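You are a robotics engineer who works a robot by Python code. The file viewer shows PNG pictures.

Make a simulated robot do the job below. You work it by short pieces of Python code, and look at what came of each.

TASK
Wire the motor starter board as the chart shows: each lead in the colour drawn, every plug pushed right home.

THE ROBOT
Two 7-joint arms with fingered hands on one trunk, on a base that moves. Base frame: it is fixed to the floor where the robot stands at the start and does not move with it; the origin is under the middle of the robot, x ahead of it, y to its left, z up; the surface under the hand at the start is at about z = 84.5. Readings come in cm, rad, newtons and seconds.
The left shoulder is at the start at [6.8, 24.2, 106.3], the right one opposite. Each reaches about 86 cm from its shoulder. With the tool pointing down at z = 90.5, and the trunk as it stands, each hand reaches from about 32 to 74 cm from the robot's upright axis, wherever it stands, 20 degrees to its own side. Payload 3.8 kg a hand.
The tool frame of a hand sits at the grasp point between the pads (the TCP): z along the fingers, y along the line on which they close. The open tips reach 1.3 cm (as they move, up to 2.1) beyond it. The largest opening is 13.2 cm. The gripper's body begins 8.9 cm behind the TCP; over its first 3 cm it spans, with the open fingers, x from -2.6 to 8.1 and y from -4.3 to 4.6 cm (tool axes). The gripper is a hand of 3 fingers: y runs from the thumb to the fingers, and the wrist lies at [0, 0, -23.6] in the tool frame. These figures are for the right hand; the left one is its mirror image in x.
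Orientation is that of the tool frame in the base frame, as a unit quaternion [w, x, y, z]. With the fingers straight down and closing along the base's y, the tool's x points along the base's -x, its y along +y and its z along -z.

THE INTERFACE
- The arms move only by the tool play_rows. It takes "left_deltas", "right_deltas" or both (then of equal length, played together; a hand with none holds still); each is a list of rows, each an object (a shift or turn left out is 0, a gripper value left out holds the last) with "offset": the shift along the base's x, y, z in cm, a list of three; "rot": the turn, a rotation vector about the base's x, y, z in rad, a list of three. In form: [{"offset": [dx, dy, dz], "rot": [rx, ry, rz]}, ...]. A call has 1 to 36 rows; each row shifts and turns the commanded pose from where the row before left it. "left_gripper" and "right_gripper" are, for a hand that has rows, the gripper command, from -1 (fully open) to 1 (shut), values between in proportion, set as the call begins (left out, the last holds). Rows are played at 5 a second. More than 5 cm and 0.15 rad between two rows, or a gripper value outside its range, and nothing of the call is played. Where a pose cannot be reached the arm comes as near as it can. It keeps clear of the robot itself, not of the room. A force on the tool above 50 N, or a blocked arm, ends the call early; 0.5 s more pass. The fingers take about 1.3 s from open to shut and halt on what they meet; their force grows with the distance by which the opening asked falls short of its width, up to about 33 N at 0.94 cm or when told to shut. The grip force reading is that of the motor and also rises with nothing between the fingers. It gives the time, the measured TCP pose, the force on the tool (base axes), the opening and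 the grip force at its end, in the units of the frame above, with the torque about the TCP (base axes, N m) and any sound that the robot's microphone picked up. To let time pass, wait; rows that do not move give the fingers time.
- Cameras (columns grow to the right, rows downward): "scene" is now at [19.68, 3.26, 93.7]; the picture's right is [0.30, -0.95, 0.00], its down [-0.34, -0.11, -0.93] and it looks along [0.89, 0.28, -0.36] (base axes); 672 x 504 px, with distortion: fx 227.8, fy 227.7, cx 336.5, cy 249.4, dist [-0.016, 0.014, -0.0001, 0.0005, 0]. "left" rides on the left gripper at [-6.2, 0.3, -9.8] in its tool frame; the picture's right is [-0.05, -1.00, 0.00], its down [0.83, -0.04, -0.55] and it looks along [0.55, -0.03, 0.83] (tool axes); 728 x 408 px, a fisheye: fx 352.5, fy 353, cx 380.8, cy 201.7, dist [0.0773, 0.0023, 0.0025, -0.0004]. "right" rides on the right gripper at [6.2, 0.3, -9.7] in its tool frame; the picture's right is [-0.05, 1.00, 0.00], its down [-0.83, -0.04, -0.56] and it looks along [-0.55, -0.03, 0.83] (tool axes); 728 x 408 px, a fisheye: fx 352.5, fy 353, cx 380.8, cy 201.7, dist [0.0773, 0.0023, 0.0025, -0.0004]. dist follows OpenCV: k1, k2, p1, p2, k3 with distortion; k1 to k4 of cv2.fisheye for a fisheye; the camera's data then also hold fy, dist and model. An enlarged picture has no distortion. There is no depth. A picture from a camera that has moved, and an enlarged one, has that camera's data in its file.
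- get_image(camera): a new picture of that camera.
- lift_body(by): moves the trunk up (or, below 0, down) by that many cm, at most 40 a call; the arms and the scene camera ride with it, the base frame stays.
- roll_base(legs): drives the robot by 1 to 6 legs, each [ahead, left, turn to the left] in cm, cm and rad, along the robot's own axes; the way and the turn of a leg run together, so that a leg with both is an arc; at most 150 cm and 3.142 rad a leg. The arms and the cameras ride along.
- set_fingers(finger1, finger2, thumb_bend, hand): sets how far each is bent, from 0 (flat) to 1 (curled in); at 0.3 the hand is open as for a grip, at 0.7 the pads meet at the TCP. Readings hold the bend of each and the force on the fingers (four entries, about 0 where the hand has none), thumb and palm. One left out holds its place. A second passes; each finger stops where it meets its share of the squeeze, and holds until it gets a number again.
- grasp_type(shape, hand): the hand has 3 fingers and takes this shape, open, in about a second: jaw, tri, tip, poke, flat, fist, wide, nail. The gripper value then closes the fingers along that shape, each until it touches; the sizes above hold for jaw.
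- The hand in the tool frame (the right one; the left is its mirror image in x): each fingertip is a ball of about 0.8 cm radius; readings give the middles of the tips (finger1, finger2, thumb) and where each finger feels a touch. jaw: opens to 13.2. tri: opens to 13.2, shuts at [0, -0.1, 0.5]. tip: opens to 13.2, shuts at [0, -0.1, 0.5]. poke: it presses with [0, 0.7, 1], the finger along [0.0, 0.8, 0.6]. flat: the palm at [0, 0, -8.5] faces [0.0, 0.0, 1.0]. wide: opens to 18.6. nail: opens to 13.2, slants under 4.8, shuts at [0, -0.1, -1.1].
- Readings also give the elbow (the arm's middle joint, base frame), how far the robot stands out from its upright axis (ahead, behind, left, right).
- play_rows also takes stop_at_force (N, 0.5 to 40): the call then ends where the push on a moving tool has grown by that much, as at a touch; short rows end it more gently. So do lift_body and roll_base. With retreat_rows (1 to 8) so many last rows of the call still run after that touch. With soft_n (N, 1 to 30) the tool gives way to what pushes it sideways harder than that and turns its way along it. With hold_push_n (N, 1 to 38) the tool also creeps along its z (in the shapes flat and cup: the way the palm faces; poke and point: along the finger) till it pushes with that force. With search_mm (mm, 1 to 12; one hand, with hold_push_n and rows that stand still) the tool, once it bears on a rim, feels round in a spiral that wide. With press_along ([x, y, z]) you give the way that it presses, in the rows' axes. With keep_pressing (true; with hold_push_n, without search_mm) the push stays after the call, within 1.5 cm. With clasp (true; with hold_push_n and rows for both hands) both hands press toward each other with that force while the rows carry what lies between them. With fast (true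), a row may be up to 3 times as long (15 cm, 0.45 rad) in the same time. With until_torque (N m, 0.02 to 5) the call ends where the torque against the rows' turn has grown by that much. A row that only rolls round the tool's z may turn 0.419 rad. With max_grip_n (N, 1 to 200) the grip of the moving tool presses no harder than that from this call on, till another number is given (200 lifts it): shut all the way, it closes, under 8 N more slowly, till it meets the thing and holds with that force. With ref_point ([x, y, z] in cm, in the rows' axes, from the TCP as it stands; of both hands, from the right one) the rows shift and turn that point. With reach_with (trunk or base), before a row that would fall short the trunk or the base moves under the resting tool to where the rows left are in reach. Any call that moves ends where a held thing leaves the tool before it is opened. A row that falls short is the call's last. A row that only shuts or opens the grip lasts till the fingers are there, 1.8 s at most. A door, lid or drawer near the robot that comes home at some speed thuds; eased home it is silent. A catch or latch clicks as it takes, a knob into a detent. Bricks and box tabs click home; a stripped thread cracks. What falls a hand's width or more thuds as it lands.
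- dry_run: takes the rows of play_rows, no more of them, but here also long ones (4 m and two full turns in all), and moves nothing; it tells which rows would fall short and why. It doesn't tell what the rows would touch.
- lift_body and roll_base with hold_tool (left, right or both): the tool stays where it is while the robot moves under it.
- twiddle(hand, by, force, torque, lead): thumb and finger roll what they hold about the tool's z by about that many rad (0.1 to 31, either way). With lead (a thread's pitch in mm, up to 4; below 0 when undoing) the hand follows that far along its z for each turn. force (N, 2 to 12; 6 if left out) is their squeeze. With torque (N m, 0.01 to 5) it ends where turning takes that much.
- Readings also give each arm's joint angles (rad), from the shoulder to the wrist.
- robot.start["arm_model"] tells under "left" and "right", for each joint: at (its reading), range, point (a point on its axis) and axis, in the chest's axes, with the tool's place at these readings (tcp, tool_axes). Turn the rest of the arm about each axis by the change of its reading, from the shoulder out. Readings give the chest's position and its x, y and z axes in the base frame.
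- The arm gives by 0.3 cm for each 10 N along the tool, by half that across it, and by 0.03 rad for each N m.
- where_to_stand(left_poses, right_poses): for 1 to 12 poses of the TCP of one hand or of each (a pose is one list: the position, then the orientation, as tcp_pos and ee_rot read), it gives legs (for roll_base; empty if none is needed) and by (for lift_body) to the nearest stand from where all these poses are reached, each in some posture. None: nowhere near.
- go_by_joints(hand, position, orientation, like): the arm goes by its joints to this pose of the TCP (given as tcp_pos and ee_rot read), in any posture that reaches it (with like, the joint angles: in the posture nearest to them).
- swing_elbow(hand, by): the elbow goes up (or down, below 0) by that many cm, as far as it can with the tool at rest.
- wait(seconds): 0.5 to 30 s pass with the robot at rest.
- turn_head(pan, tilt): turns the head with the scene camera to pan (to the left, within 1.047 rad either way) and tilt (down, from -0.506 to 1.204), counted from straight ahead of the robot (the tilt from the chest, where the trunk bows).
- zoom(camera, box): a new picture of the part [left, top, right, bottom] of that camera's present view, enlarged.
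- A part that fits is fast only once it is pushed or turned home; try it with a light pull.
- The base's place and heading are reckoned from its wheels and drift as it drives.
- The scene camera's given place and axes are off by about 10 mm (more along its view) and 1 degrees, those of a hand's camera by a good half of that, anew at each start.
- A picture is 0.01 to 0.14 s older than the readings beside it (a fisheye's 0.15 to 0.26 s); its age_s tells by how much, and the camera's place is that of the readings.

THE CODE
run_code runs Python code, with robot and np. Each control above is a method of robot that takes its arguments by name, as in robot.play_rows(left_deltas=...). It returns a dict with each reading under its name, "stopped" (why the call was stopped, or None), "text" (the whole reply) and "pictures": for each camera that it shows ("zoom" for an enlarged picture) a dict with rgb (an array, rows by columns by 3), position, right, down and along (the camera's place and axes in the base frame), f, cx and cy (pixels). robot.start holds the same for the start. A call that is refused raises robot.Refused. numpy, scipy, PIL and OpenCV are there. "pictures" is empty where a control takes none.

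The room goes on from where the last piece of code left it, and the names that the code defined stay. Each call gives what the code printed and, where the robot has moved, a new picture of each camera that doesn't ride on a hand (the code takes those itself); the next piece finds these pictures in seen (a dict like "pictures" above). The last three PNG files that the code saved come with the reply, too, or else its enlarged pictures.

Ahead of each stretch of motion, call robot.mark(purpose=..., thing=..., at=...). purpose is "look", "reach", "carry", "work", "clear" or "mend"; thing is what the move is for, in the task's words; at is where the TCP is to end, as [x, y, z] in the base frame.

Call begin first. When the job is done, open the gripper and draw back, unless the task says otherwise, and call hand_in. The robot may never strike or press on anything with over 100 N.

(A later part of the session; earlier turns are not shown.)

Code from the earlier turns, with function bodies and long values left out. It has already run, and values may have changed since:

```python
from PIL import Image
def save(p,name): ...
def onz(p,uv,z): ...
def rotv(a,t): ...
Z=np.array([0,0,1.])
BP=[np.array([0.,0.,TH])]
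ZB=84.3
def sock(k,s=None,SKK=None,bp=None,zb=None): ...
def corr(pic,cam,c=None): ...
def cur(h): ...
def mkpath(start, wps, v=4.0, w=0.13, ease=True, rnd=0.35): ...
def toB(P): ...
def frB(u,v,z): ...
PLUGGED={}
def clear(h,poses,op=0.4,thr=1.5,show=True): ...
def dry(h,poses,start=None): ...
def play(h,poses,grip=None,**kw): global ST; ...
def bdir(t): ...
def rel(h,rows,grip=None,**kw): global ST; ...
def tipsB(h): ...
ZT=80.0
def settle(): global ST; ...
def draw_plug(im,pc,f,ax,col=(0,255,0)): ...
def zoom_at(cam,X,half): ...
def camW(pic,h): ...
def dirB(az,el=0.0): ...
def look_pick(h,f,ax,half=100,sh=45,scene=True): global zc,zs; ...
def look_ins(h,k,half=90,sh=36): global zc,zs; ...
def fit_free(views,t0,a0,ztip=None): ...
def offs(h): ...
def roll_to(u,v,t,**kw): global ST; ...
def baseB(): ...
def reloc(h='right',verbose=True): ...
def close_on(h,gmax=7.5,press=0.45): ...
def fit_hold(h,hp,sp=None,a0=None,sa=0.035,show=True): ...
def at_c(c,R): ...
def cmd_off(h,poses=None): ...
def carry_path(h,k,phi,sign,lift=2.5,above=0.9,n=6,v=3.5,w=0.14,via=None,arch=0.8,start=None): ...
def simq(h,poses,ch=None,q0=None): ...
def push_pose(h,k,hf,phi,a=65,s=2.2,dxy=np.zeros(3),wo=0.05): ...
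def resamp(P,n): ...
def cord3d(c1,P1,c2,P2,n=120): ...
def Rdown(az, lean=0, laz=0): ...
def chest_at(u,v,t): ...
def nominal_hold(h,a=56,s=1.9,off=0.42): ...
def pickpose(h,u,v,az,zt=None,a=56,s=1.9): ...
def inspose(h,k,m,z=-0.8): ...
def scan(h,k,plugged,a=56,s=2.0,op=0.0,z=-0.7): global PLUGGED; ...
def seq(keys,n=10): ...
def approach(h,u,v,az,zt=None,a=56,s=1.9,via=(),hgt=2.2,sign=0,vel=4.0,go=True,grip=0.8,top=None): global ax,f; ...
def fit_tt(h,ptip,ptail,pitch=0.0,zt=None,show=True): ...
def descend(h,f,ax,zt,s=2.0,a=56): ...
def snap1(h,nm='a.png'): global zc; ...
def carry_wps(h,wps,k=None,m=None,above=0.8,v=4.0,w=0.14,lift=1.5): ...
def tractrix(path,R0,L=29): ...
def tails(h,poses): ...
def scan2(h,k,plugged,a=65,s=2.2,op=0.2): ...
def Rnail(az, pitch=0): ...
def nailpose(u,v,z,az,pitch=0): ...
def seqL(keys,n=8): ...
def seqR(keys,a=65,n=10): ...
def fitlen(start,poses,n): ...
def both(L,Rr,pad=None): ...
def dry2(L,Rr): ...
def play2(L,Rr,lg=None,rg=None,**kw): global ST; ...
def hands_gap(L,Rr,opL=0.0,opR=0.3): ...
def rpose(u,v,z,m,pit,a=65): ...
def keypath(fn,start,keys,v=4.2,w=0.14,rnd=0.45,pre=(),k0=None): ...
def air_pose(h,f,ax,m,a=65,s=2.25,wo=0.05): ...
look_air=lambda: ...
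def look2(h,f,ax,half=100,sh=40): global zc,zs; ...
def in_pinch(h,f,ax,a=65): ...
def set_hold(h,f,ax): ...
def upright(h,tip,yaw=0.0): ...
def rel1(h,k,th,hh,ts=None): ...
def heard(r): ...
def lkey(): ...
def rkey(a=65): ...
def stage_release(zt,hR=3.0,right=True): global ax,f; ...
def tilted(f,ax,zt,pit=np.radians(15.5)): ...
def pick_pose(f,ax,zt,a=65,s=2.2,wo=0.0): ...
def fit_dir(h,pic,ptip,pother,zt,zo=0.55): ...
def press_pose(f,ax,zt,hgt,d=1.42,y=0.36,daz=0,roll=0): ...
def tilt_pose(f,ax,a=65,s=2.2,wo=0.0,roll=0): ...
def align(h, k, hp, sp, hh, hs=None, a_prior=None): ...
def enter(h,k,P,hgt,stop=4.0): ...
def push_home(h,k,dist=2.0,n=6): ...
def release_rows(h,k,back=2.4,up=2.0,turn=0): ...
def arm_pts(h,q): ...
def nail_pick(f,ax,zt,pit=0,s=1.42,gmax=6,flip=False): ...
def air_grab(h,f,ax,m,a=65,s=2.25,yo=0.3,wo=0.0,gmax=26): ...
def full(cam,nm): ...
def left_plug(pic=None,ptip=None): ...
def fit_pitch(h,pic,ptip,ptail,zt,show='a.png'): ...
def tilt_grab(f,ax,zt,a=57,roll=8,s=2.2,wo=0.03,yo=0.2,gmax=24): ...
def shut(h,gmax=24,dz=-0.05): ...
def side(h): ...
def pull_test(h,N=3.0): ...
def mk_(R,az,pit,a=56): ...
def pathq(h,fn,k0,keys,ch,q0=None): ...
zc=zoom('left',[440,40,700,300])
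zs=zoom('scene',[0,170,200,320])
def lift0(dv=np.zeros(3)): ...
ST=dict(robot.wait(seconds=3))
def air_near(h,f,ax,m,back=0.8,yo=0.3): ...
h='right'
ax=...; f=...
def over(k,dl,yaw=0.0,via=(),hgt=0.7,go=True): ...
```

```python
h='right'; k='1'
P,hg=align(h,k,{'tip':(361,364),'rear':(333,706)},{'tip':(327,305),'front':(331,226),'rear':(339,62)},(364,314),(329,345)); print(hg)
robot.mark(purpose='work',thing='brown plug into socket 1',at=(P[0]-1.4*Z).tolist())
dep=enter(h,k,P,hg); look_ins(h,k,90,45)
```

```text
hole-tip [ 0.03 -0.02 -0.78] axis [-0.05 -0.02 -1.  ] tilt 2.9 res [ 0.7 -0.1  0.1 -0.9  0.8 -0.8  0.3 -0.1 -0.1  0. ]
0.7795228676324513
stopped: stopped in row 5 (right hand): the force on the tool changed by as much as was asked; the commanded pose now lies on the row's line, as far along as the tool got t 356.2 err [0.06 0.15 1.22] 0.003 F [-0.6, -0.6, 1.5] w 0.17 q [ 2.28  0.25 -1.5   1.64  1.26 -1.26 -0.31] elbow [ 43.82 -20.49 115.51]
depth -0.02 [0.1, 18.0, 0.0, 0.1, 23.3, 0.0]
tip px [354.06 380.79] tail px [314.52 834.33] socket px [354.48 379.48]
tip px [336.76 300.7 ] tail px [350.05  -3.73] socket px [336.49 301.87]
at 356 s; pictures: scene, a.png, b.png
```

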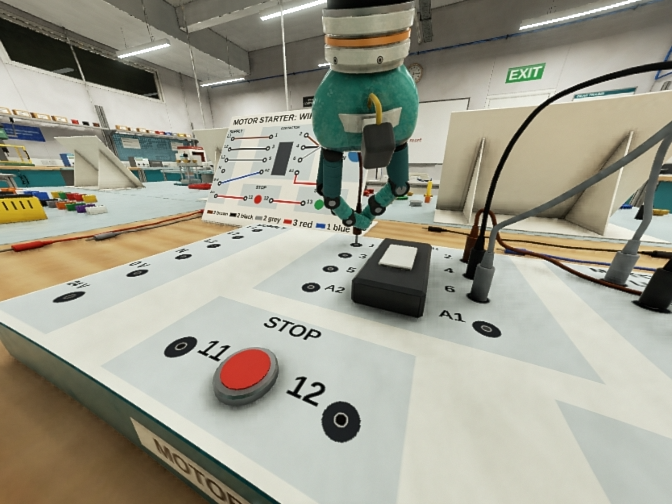

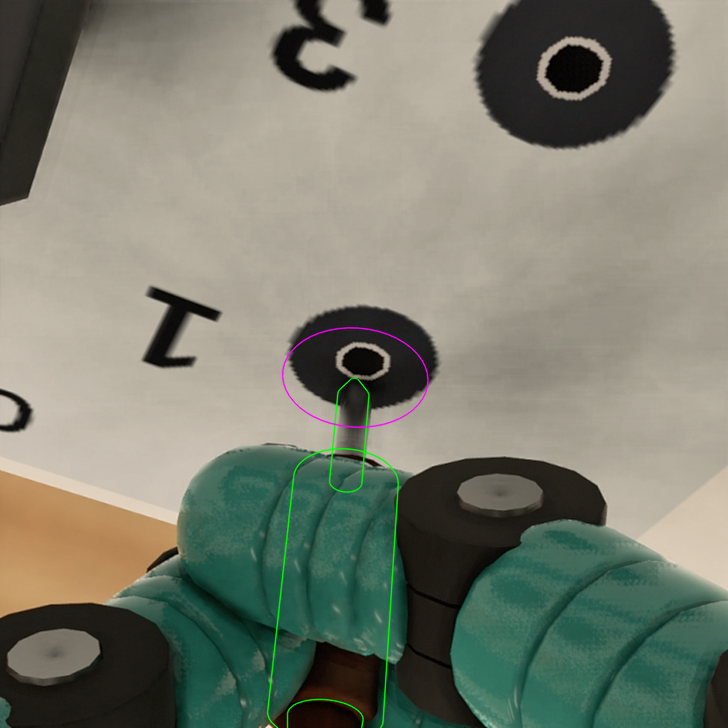

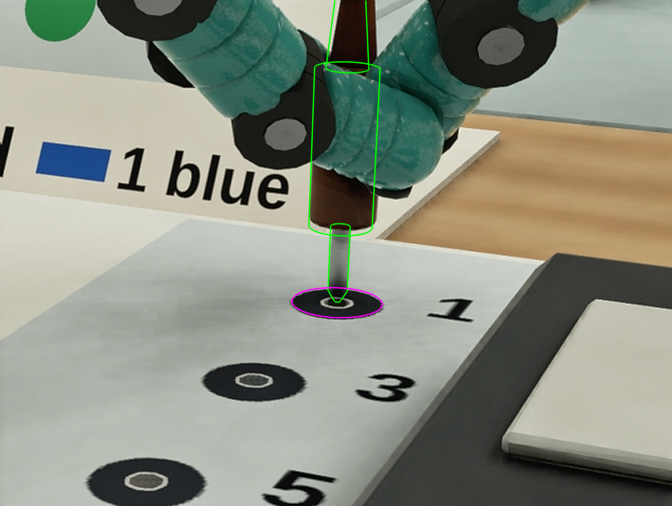

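```python
def nudge(h,k,tpx,hpx,stop=4.0,zt=0.03):
    pc=camW(zc,h); d=onz(pc,[hpx],ZB)[0]-onz(pc,[tpx],ZB+zt)[0]; d[2]=0; print('shift',rotv(Z,-BP[-1][2])@d); z0=cur(h)[0][2]
    rel(h,[0.25*Z+0.3*d,0.7*d,-0.25*Z,-0.3*Z,-0.3*Z,-0.25*Z,-0.2*Z,-0.15*Z],stop_at_force=stop); dep=z0-cur(h)[0][2]; print('depth',round(dep,2)); look_ins(h,k,90,45); return dep
robot.mark(purpose='mend',thing='brown plug into socket 1',at=(cur(h)[0]-1.2*Z).tolist())
nudge(h,k,(354,383),(362,361))
```

```text
shift [-0.33 -0.06  0.  ]
stopped: stopped in row 7 (right hand): the force on the tool changed by as much as was asked; the commanded pose now lies on the row's line, as far along as the tool got t 358.2 posB [56.31 12.26 87.83] F [-0.6, -0.8, 0.5] w 0.12 ff 26.2 fF [0.1, 16.8, 0.0, 0.0, 22.8, 0.1]
depth 0.57
tip px [341.86 356.11] tail px [302.13 811.83] socket px [332.76 402.92]
tip px [339.92 299.61] tail px [352.31  -3.32] socket px [343.75 267.93]
at 358 s; pictures: scene, a.png, b.png
```

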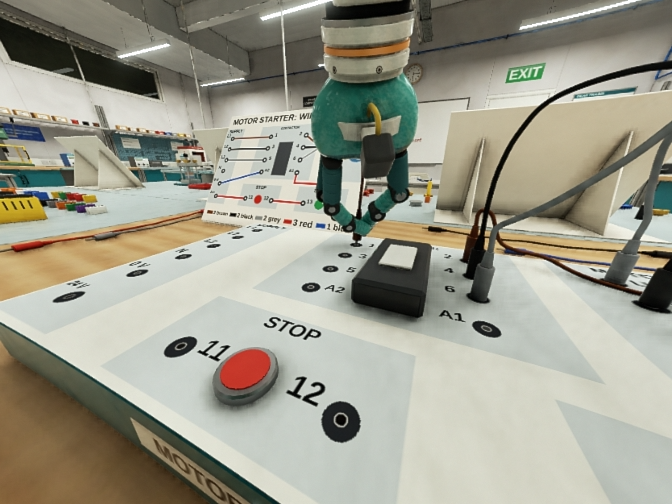

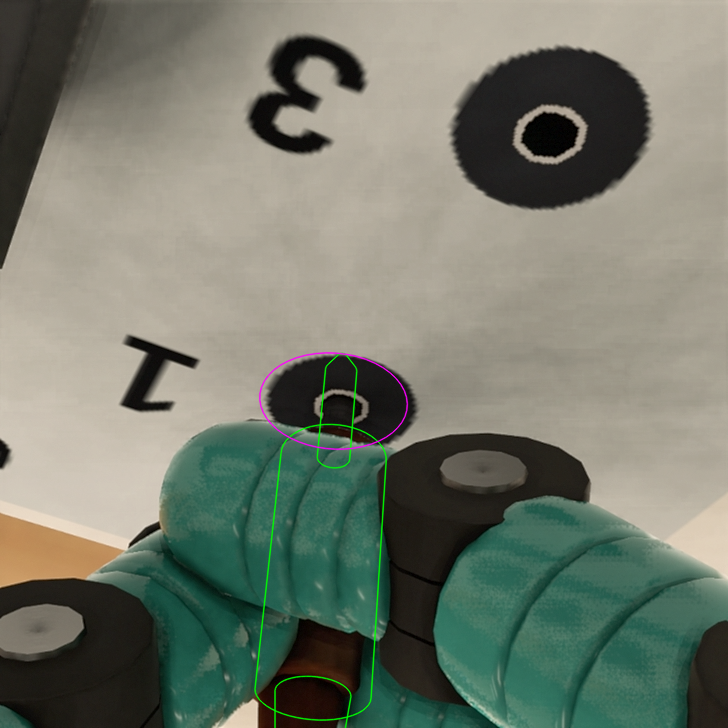

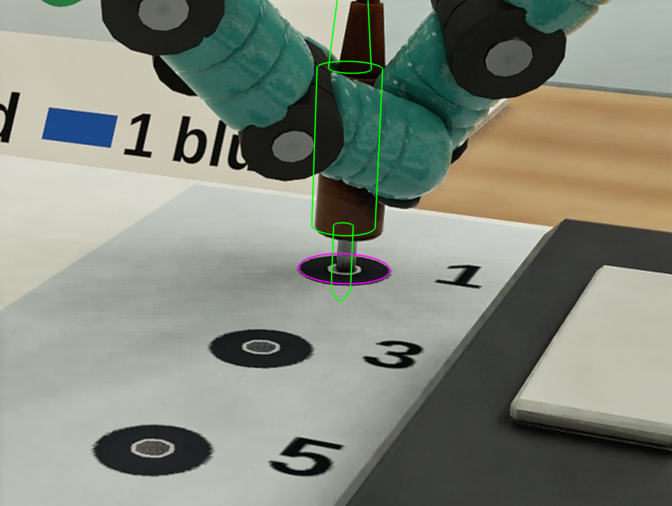

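```python
robot.mark(purpose='work',thing='brown plug into socket 1',at=(cur(h)[0]-0.9*Z).tolist())
ok=push_home(h,k,2.0)
if ok: pull_test(h)
look_ins(h,k,90,45)
```

```text
stopped: None t 359.7 posB [56.19 12.14 86.85] F [-0.4, -2.2, 18.2] w 0.11 ff 32.5 fF [0.0, 25.1, 0.1, 0.1, 33.6, 0.1]
['heard: snap'] down 0.98 [[1.22, -0.2, 0.08], [-1.22, 1.25, 0.58], [-0.04, -0.62, 0.26]] [1.71 2.3  2.2 ]
stopped: None t 360.3 posB [56.28 12.21 87.05] F [0.0, -2.2, 4.3] w 0.12 ff 32.4 fF [0.0, 20.3, 0.0, 0.0, 29.5, 0.0]
stopped: None t 362.5 posB [56.36 12.18 88.09] F [0.1, 0.7, -0.3] w 0.1 ff 31.9 fF [0.1, 20.3, 0.0, 0.0, 28.0, 0.0]
['heard: pop'] rose 1.24
tip px [345.96 355.81] tail px [306.23 811.53] socket px [344.97 383.01]
tip px [337.15 297.49] tail px [351.56  -5.62] socket px [336.61 280.24]
at 363 s; pictures: scene, a.png, b.png
```

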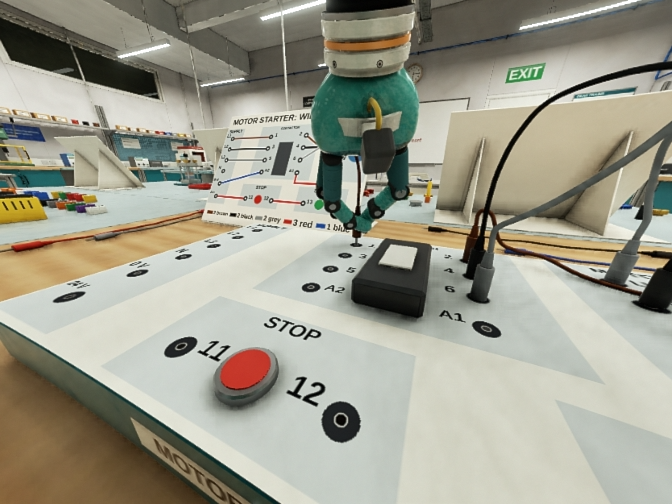

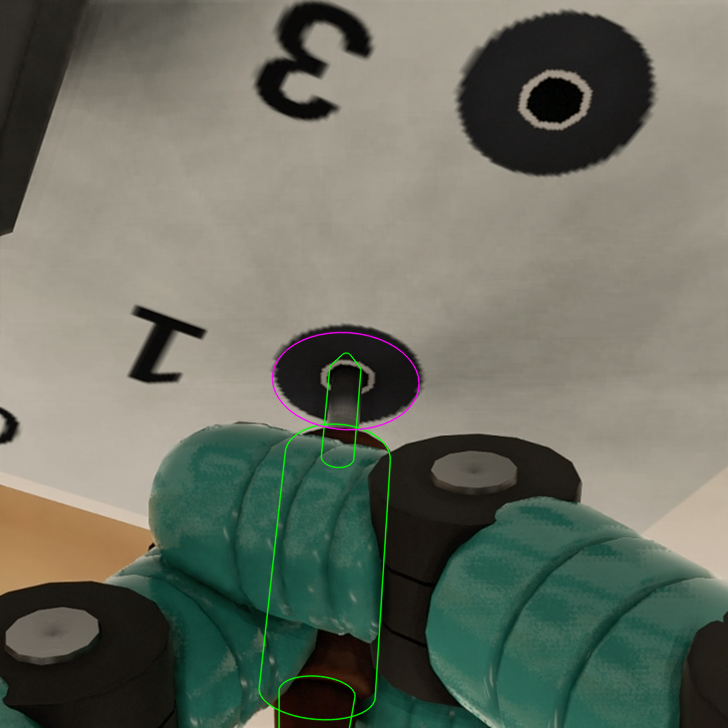

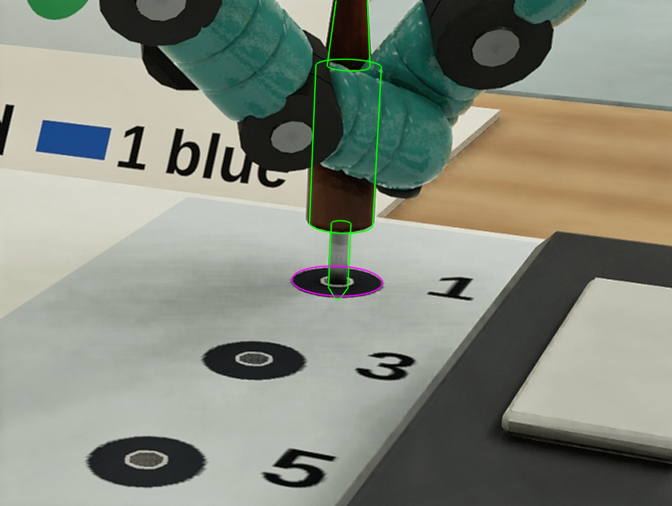

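```python
def pull_test(h,N=2.5):
    z0=cur(h)[0][2]; F=float(ST[h+'_ft_force'][2]); hd=[]
    for i in range(4):
        d=(F+N)/17.0
        r=rel(h,[0.6*d*Z,0.4*d*Z,np.zeros(3),np.zeros(3)]); F=float(r[h+'_mean force'][2]); hd+=heard(r); print('mean',r[h+'_mean force'],'rose',round(cur(h)[0][2]-z0,2),hd)
        if F<-N+0.9 or hd: break
    return (not hd) and F<-N+0.9
robot.mark(purpose='mend',thing='brown plug into socket 1',at=(cur(h)[0]-1.2*Z).tolist())
ok=push_home(h,k,2.3)
look_ins(h,k,90,45)
```

```text
stopped: stopped in row 6 (right hand): the force on the tool changed by as much as was asked; the commanded pose now lies on the row's line, as far along as the tool got t 364.6 posB [56.4  12.22 87.  ] F [-1.1, -2.3, 4.0] w 0.16 ff 32.0 fF [0.1, 21.3, 0.0, 0.0, 31.9, 0.0]
['heard: snap'] down 1.09 [[1.22, -0.2, 0.08], [-1.23, 1.4, 0.61], [-0.01, -0.49, 0.19]] [1.86 2.41 2.39]
tip px [367.26 351.02] tail px [327.47 807.47] socket px [359.45 453.48]
tip px [333.9  299.12] tail px [346.82   5.79] socket px [336.25 227.37]
at 365 s; pictures: scene, a.png, b.png
```

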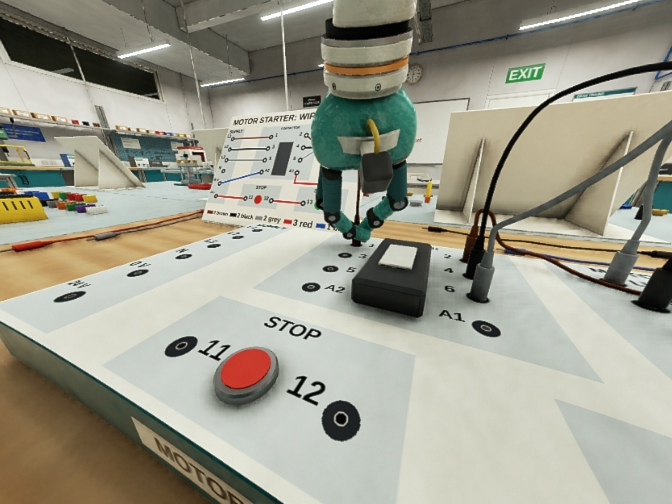

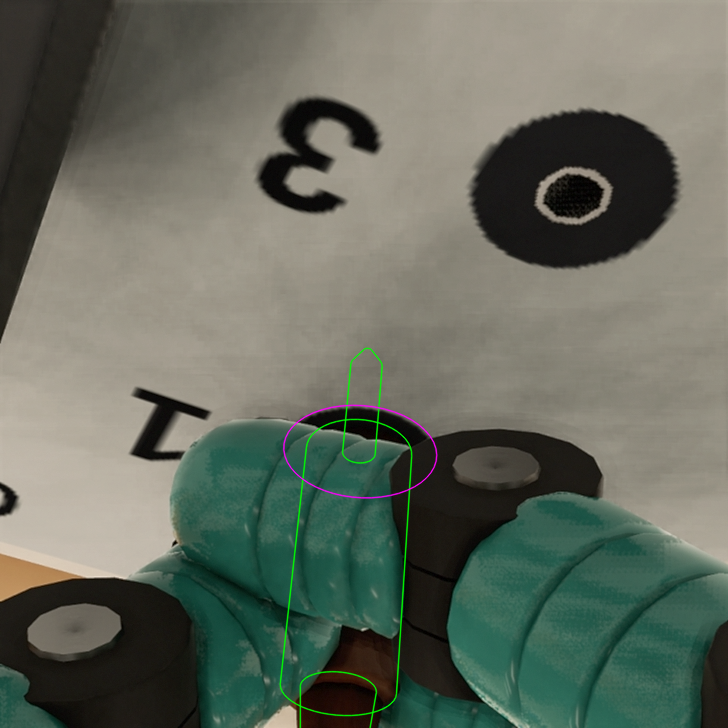

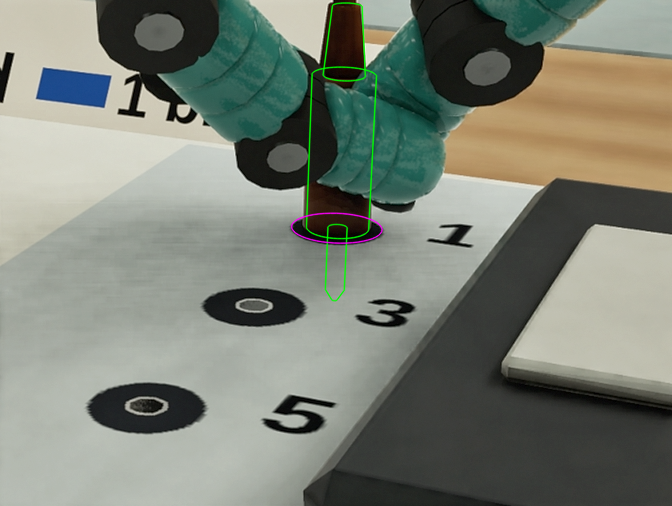

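```python
robot.mark(purpose='work',thing='light pull on the brown plug in 1',at=(cur(h)[0]+0.1*Z).tolist())
print(pull_test(h,2.4)); zs=zoom_at('scene',sock(k)+1.5*Z,40); save(zs,'b.png')
```

```text
stopped: None t 365.4 posB [56.33 12.15 87.08] F [-0.8, -1.3, -0.2] w 0.12 ff 31.9 fF [0.1, 19.7, 0.0, 0.1, 29.4, 0.0]
mean [-1.18, -0.94, 0.03] rose 0.08 []
stopped: None t 366.3 posB [56.35 12.16 87.12] F [-1.3, -0.7, -0.6] w 0.13 ff 31.7 fF [0.0, 19.1, 0.1, 0.0, 28.6, 0.0]
mean [-1.16, -0.13, 0.02] rose 0.12 []
stopped: None t 367.2 posB [56.3  12.14 87.12] F [-1.5, -1.5, -2.9] w 0.03 ff 31.6 fF [0.1, 18.0, 0.1, 0.0, 27.6, 0.0]
mean [-1.5, -0.9, -2.49] rose 0.12 []
True
at 367 s; pictures: scene, b.png
```

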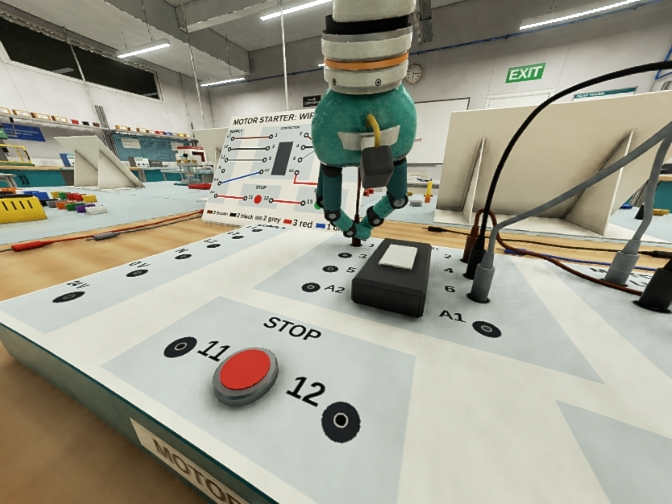

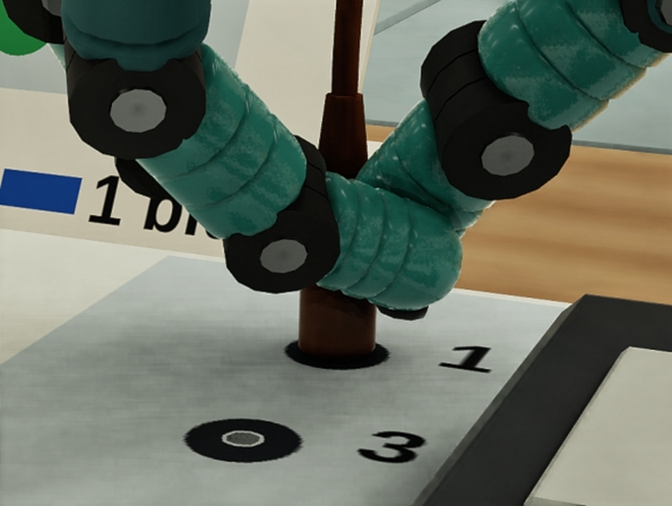

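```python
PLUGGED['1']='brown'
def pull_test(h,N=2.3):
    z0=cur(h)[0][2]; F=float(ST[h+'_ft_force'][2]); hd=[]
    for i in range(3):
        d=(F+N)/16.5+(0.2 if F>0.6 else 0.03)
        r=rel(h,[0.6*d*Z,0.4*d*Z,np.zeros(3),np.zeros(3)]); F=float(r[h+'_mean force'][2]); hd+=heard(r); print('mean',r[h+'_mean force'],'rose',round(cur(h)[0][2]-z0,2),hd)
        if F<-1.2 or hd: break
    return (not hd) and F<-1.2
h='right'; pre=release_rows(h,'1'); k0=rkey(); print(k0,lkey())
Rr=keypath(rpose,cur(h),[(49,12,94,k0[3],88),(47,12,99,k0[3]-15,80)],pre=pre)
L=keypath(nailpose,cur('left'),[(60.5,25,114,28,36),(58.5,34.5,103.5,58,10),(57.2,38.8,92,82,-12),(57,39.6,85,90,-24),(57,39.6,82.8,90,-26)],k0=lkey(),v=3.6)
L=[cur('left')]*2+L; L,Rr=both(L,Rr,pad='right'); print(len(L)); hands_gap(L,Rr); clear('left',L,0,thr=3); clear('right',Rr,0.3); print(simq('left',L)); dry2(L,Rr)
top=sock('1')+3.98*Z; print([round(np.linalg.norm(p+R@np.array([2.56,0,-0.9])-top),1) for p,R in L])
```

```text
plug in tool [-0.86  0.47  0.52]
[ 56.95  12.45  87.02 179.85  92.62] [ 61.36  15.17 120.14  -0.28  55.79]
20
hands gap (6.5, 'wrist', 'wrist', 8)
clear {'table': (0.59, 'f1', 19)}
clear {'board': (0.75, 'f1', 0), 'plug1': (0.08, 'f2', 0)}
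(array([ 2.18,  2.14, -2.16,  1.78, -0.92,  1.09,  0.03]), np.float64(0.01), np.float64(0.06))
every row is in reach
[np.float64(29.9), np.float64(29.9), np.float64(29.3), np.float64(28.4), np.float64(27.6), np.float64(27.0), np.float64(26.3), np.float64(25.6), np.float64(25.0), np.float64(24.5), np.float64(24.2), np.float64(24.0), np.float64(23.7), np.float64(23.4), np.float64(23.3), np.float64(23.5), np.float64(23.7), np.float64(24.1), np.float64(24.6), np.float64(24.8)]
at 367 s; pictures: scene
```

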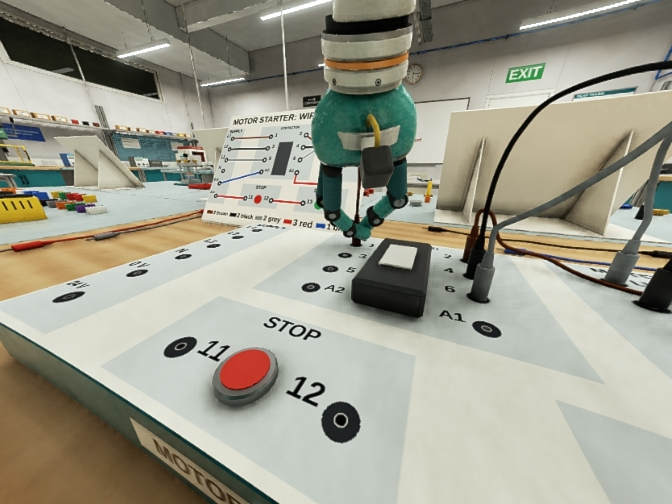

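```python
h='right'; pre=release_rows(h,'1'); k0=rkey()
Rr=[cur('right')]+keypath(rpose,cur(h),[(49,12,94,k0[3],88),(47,12,99,k0[3]-15,80)],pre=pre)
L=keypath(nailpose,cur('left'),[(61.3,18,116.5,8,50),(60.5,26,112,30,34),(58.5,34.5,103,58,10),(57.2,38.6,92,82,-12),(57,39.4,85,90,-23),(57,39.4,82.6,90,-24)],k0=lkey(),v=3.6)
L,Rr=both(L,Rr,pad='right'); hands_gap(L,Rr); clear('left',L,0,thr=3)
if dry2(L,Rr):
    robot.mark(purpose='carry',thing='free plug of the brown lead, to be regripped',at=L[-1][0].tolist())
    r=play2(L,Rr,rg=0.75); print(heard(r)); settle(); f,ax=left_plug(); look_pick('left',f,ax,110,scene=False); Ps=full('scene','b.png'); Pr=full('right','c.png')
```

```text
plug in tool [-0.86  0.47  0.52]
hands gap (10.1, 'palm', 'wrist', 1)
clear {'table': (0.41, 'f1', 17)}
every row is in reach
stopped: None t 371.3
  left err [ 0.04  0.11 -0.04] w 0.53 fF [2.5, 1.9, 0.1, 0.0, 4.5, 0.1] q [ 2.09  2.13 -2.08  1.82 -0.94  1.06  0.06]
  right err [0.05 0.11 0.44] w 1.76 fF [0.1, 0.0, 0.0, 0.0, 0.1, 0.0] q [ 2.49  0.2  -1.25  1.57  1.72 -1.65 -0.15]
[]
hand px tip,rear,tail [380.17 146.21 369.38 478.63 366.96 553.27]
at 372 s; pictures: scene, a.png, b.png, c.png
```

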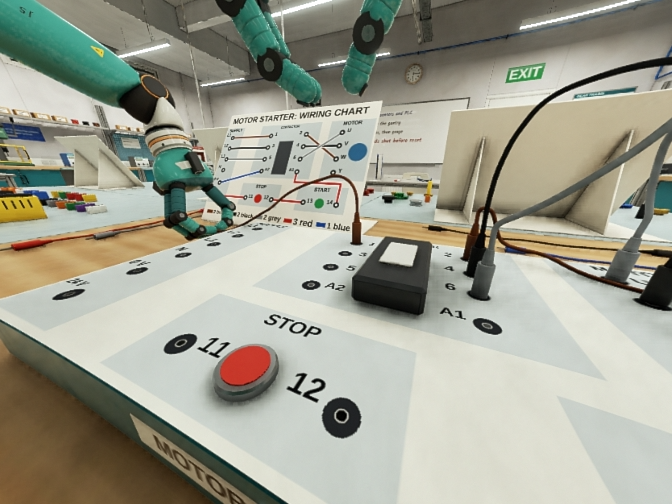

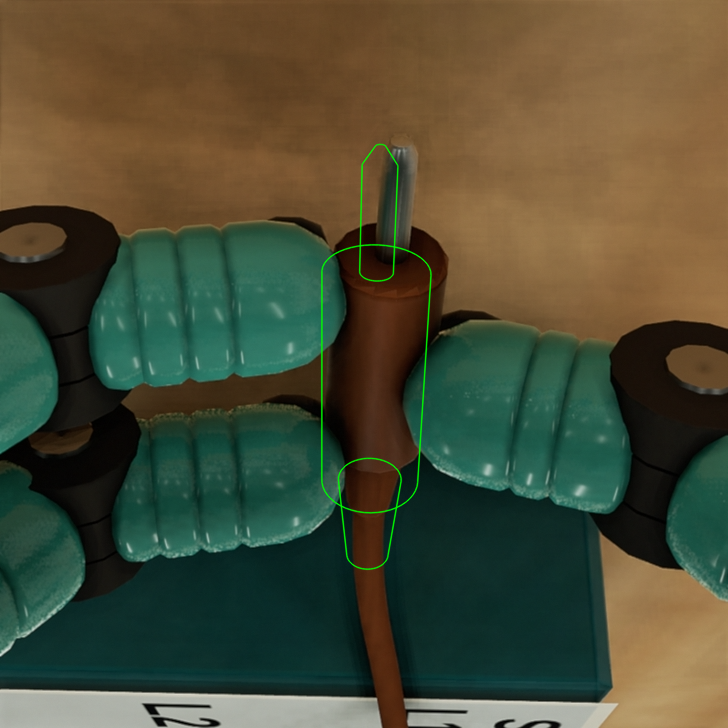

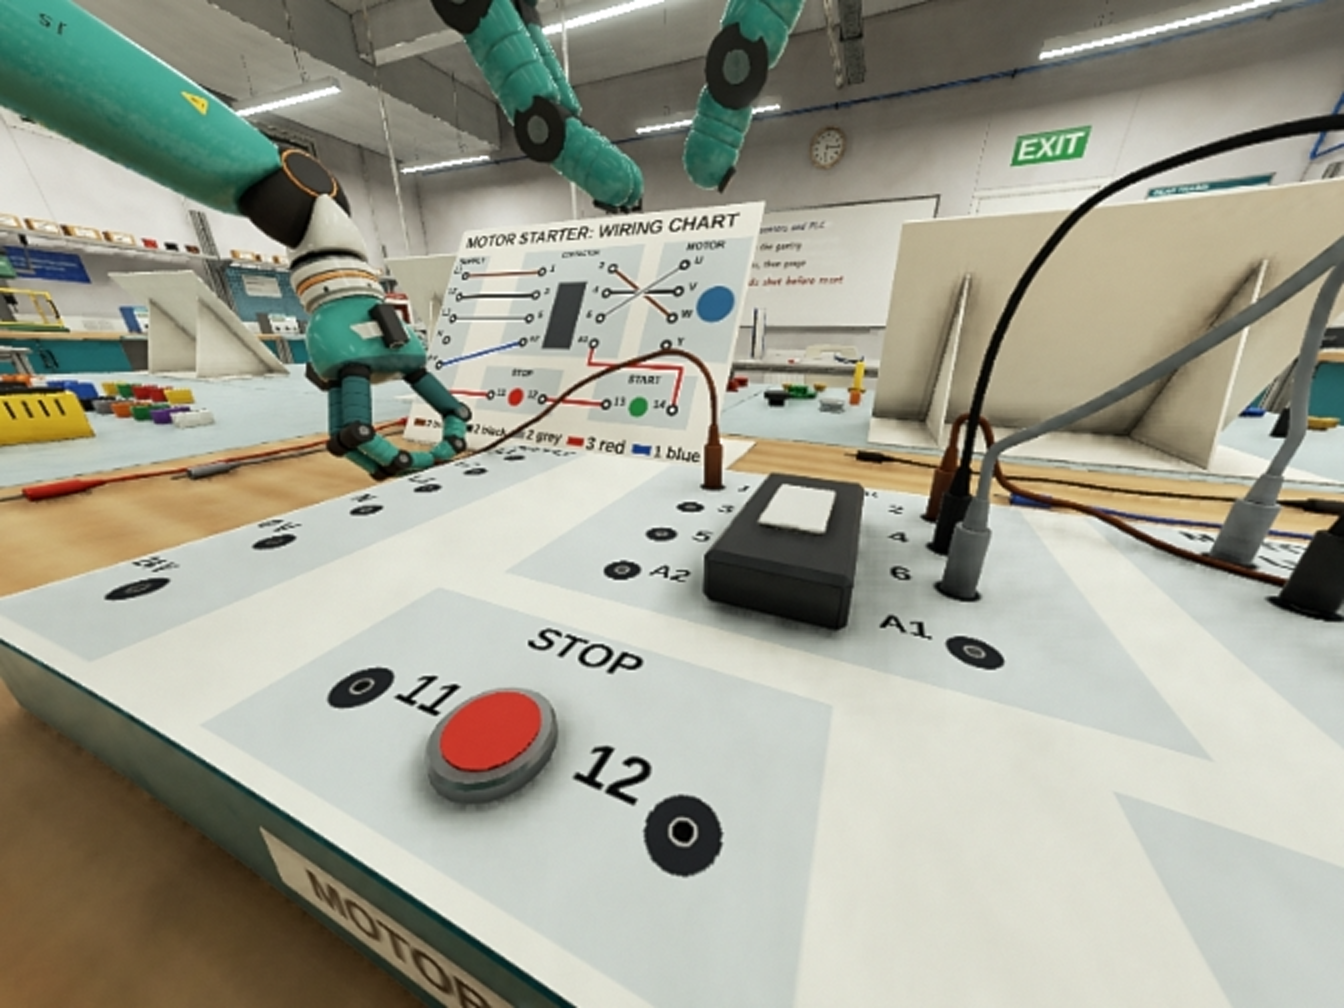

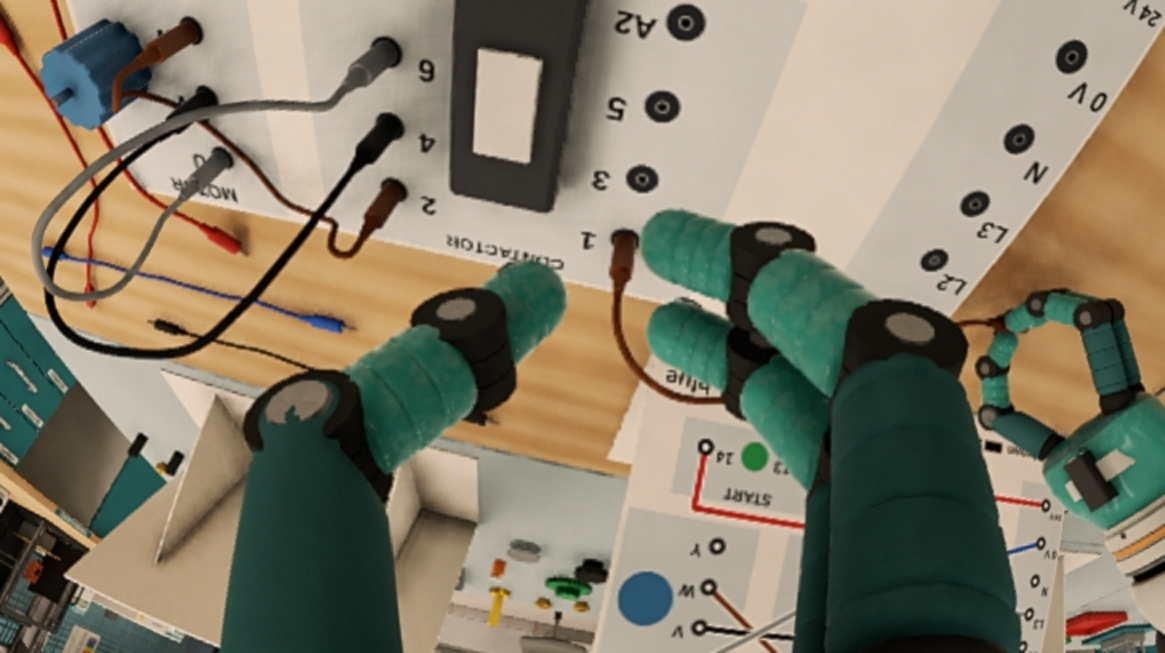

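```python
zr=zoom_at('right',f-1.5*ax,45); Image.fromarray(draw_plug(zr['rgb'].copy(),camW(zr,'right'),f,ax)).save('b.png'); print(tipsB('left'))
zs=zoom_at('scene',sock('L1')+1*Z,50); save(zs,'c.png')
```

```text
[[55.94 40.76 82.45]
 [55.88 38.55 83.47]
 [58.24 39.76 83.12]]
at 372 s; pictures: b.png, c.png
```

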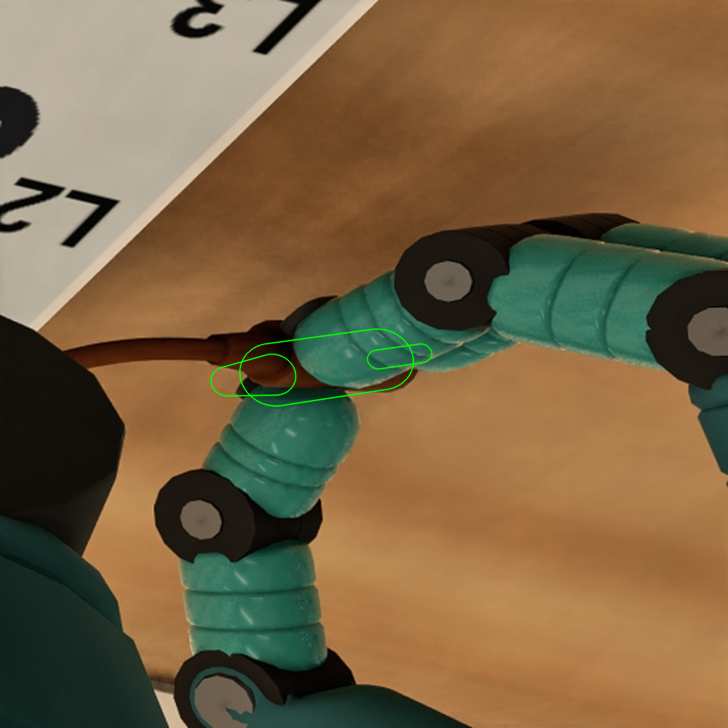

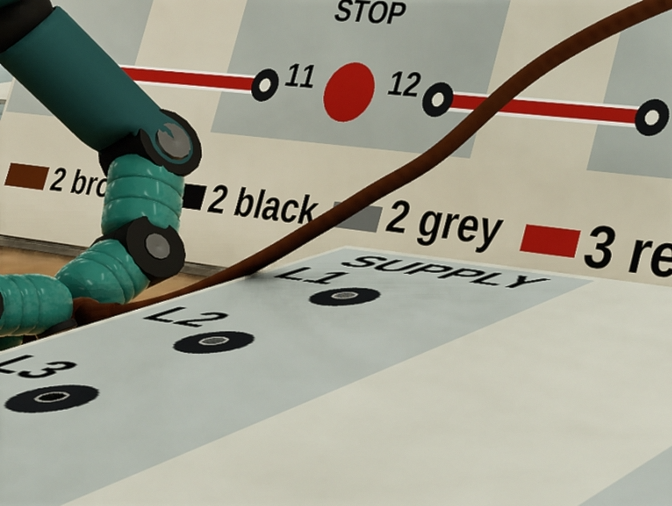

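```python
h='left'; k0=lkey(); print(k0)
P=nailpose(57,39.5,81.5,90,-30); print(toB(P[0]+np.array(ST['left_fingertips'])@P[1].T))
poses=mkpath(cur(h),[P],v=0.6,w=0.05); r=play(h,poses,stop_at_force=3)
robot.mark(purpose='clear',thing='free plug of the brown lead',at=(P[0]-3.5*P[1][:,2]).tolist())
zz=cur(h)[1][:,2]; rel(h,[np.zeros(3)],grip=0.72); rel(h,[-0.8*zz,-1.3*zz,-1.3*zz]); settle()
f=frB(57,41,81); ax=dirB(np.pi/2,-0.45); look_pick('left',f,ax,110,scene=False); zr=zoom_at('right',f-1.5*ax,45); save(zr,'b.png')
```

```text
[ 57.02  39.46  82.55  89.76 -23.99]
[[55.92 40.78 81.27]
 [55.87 38.69 82.52]
 [58.22 39.86 82.03]]
stopped: None t 372.9 err [-0.01 -0.06 -0.  ] 0.006 F [-0.7, 0.1, 0.0] w 0.53 q [ 2.1   2.11 -2.16  1.74 -0.78  1.04 -0.1 ] elbow [ 31.14  52.82 115.31]
stopped: None t 374.3 posB [56.92 39.15 80.97] F [-0.2, -0.5, -0.1] w 1.82 ff 0.0 fF [0.0, 0.1, 0.1, 0.0, 0.0, 0.1]
stopped: None t 375.2 posB [56.88 40.81 84.06] F [0.4, -0.4, 1.2] w 1.87 ff 0.0 fF [0.0, 0.1, 0.0, 0.0, 0.1, 0.0]
hand px tip,rear,tail [391.94 195.05 382.55 475.06 380.38 539.75]
at 376 s; pictures: scene, a.png, b.png
```

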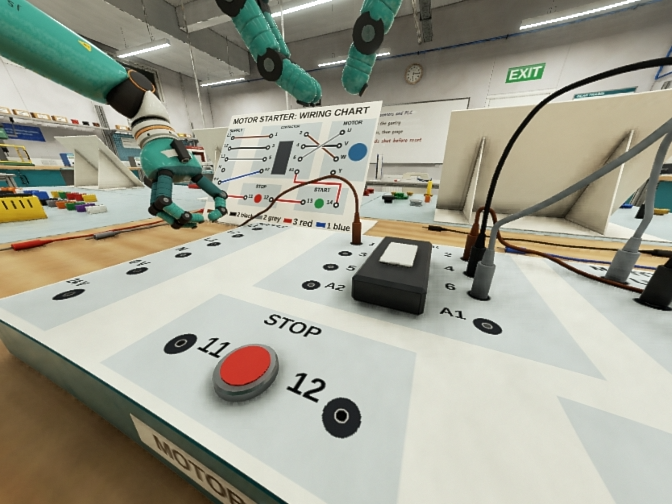

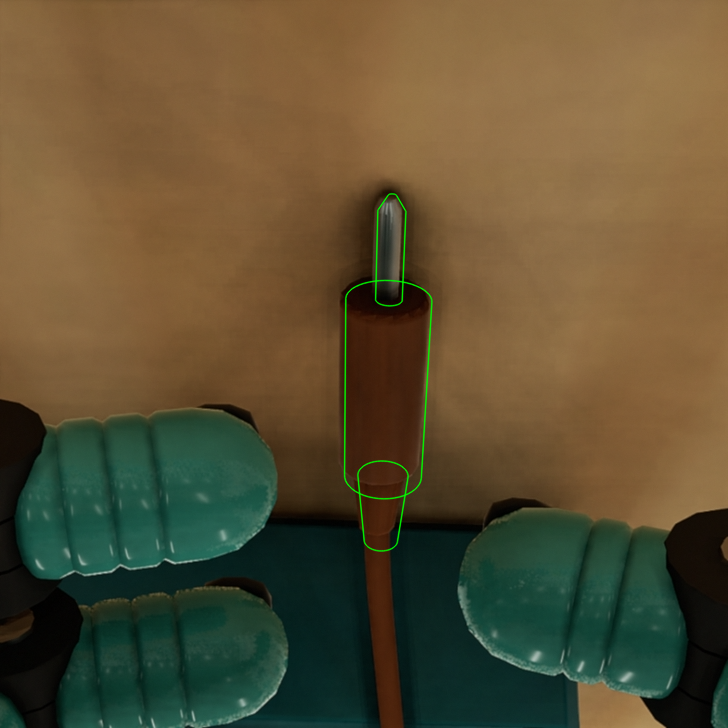

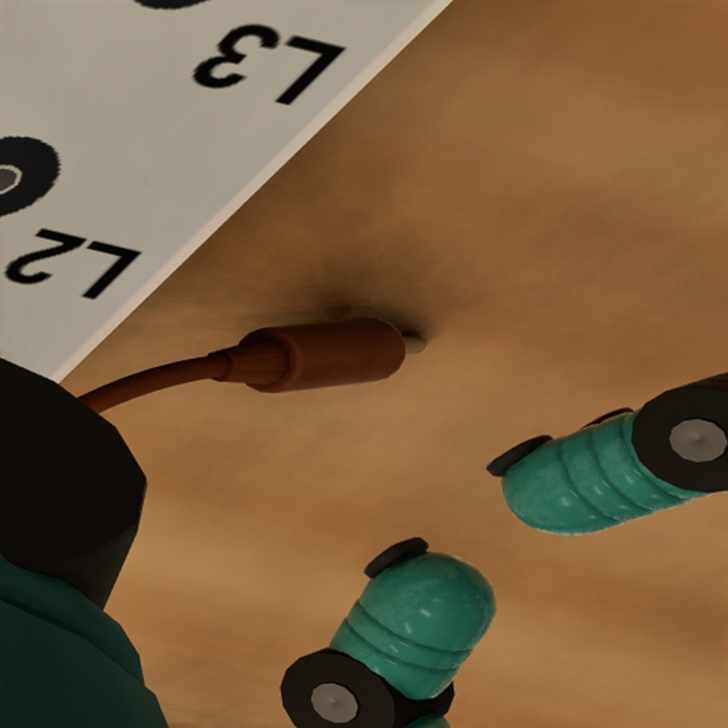

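```python
f,ax=fit_free([(camW(zc,'left'),{'tip':(391,196),'tail':(377,527)},.03),(camW(zr,'right'),{'tip':(425,344),'tail':(219,364),'rear':(266,359)},.1)],f+1.38*ax,ax,ztip=ZT+0.14)
f2,ax2=fit_pitch('left',zc,(391,196),(377,527),ZT)
fB=toB(f)[0]; azB=np.degrees(np.arctan2(ax[1],ax[0])-BP[-1][2]); pitB=np.degrees(np.arcsin(-ax[2]))
for a in (55,60,65):
    Pk=tilt_pose(f,ax,a,2.2,0,5); print(a,end=' '); clear('right',[Pk],0.35,thr=3)
RK=[(54,28,101,120,45),(57,38.9,81.7,90,pitB+5),(57,35,92,130,60),(57,29.5,86.7,180,90)]
for st in [(9.2,9,-0.05),(9,8,0),(9,10,0),(9,8,0.1),(9,4,0.15),(9,2,0.2),(7,8,0.15)]:
    print(st,pathq('right',rpose,rkey(),RK,chest_at(*st))[0])
```

```text
tip [56.97 42.15 80.3 ] az 89.5 pitch 23.3 res [-0.  -0.5 -0.7 -0.4 -0.3 -1.5  0.2 -0.3  0.6 -0.3  0.6  2. ]
[(np.float64(0.0), np.float64(3.73)), (np.float64(4.0), np.float64(3.05)), (np.float64(8.0), np.float64(2.39)), (np.float64(12.0), np.float64(1.77)), (np.float64(16.0), np.float64(1.18)), (np.float64(20.0), np.float64(0.55)), (np.float64(24.0), np.float64(-0.01)), (np.float64(28.0), np.float64(-0.48)), (np.float64(32.0), np.float64(-0.86)), (np.float64(36.0), np.float64(-1.13)), (np.float64(40.0), np.float64(-1.28)), (np.float64(44.0), np.float64(-1.31)), (np.float64(48.0), np.float64(-1.26))]
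pitch 24.0 tip [56.99 41.96 80.16] az 89.4
55 clear {'table': (0.97, 'f2', 0), 'board': (0.84, 'thumb', 0)}
60 clear {'table': (0.98, 'thumb', 0), 'board': (0.56, 'thumb', 0)}
65 clear {'table': (0.95, 'thumb', 0), 'board': (0.06, 'thumb', 0)}
(9.2, 9, -0.05) [(0.0, 0.47), (0.0, 0.48), (1.1, 0.07), (0.0, 0.47)]
(9, 8, 0) [(0.0, 0.48), (0.0, 0.52), (1.0, 0.12), (0.0, 0.5)]
(9, 10, 0) [(0.0, 0.48), (0.0, 0.59), (0.0, 0.21), (0.0, 0.56)]
(9, 8, 0.1) [(0.0, 0.5), (0.0, 0.67), (0.0, 0.35), (0.0, 0.62)]
(9, 4, 0.15) [(0.0, 0.5), (0.0, 0.61), (0.9, 0.16), (0.0, 0.55)]
(9, 2, 0.2) [(0.0, 0.5), (0.0, 0.61), (1.4, 0.04), (0.0, 0.55)]
(7, 8, 0.15) [(0.0, 0.49), (0.0, 0.73), (0.0, 0.4), (0.0, 0.63)]
at 376 s; pictures: a.png
```

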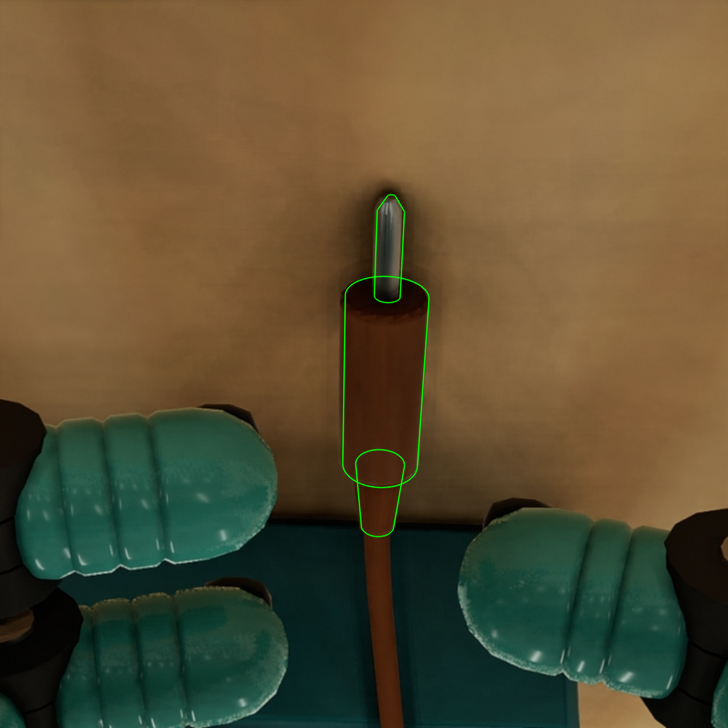

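```python
fB=toB(f2)[0]; azB=89.4; pitB=24.0
for a,ro in ((57,0),(57,5),(60,-5),(60,0)):
    Pk=tilt_pose(f2,ax2,a,2.2,0,ro); print(a,ro,end=' '); clear('right',[Pk],0.35,thr=3)
h='left'; poses=keypath(nailpose,cur(h),[(57,44,92,85,-22)],k0=lkey()); print(dry(h,poses)[:100])
robot.mark(purpose='clear',thing='free plug of the brown lead',at=poses[-1][0].tolist()); play(h,poses)
robot.mark(purpose='reach',thing='free plug of the brown lead',at=f2.tolist())
roll_to(8.5,8.5,0.1); reloc('right'); print(baseB(),lkey(),rkey())
f=frB(*fB); ax=dirB(np.radians(azB),-np.radians(pitB)); Pr=full('right','b.png')
```

```text
57 0 clear {'table': (0.75, 'thumb', 0), 'board': (0.4, 'thumb', 0)}
57 5 clear {'table': (0.87, 'f2', 0), 'board': (0.57, 'thumb', 0)}
60 -5 clear {'table': (0.59, 'thumb', 0), 'board': (-0.21, 'thumb', 0)}
60 0 clear {'table': (0.73, 'thumb', 0), 'board': (0.16, 'thumb', 0)}
every row is in reach
left fingertips at the last pose, as now bent (base frame): [[40.1, 59.6, 91.8
stopped: None t 376.8 err [-0.18  0.08 -0.  ] 0.012 F [-0.3, -0.4, 0.4] w 1.87 q [ 2.08  2.21 -1.79  1.68 -0.94  1.44 -0.01] elbow [ 28.53  52.93 116.11]
roll None 378.4 baseB [8.35 8.19 0.09]
scene {'A2': [-0.02, -0.27], '5': [-0.02, -0.3], '3': [-0.02, -0.34], 'L3': [0.09, -0.31], 'L2': [0.09, -0.35], 'L1': [0.11, -0.34], 'N': [0.1, -0.25], '0V': [0.1, -0.22], '24V': [0.09, -0.2], '11': [-0.0, -0.2]}
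right {'5': [0.33, -0.66], '3': [0.3, -0.7], 'L3': [0.52, -0.71], 'L2': [0.51, -0.76], 'N': [0.54, -0.67], '0V': [0.54, -0.62]}
SC 0.9999 ZB 84.5 +- 0.04 BP [0.894, -0.561, 0.292] {'left': [0.55, -0.407, -1.102, 0.006, -0.002, 0.005], 'right': [0.145, 0.168, -0.402, 0.002, -0.002, -0.011], 'scene': [0.234, -0.637, 1.493, 0.0, -0.01, -0.012]}
rms [0.2, 0.5, 0.9, 0.6, 0.7, 0.6, 0.2, 0.3, 0.4, 0.2, 0.5, 0.5, 0.5, 0.3, 0.7, 0.7]
[8.17 8.58 0.09] [ 38.81  64.28  91.92 105.35 -22.36] [ 40.48  30.68  99.41 184.92  79.98]
at 378 s; pictures: scene, b.png
```

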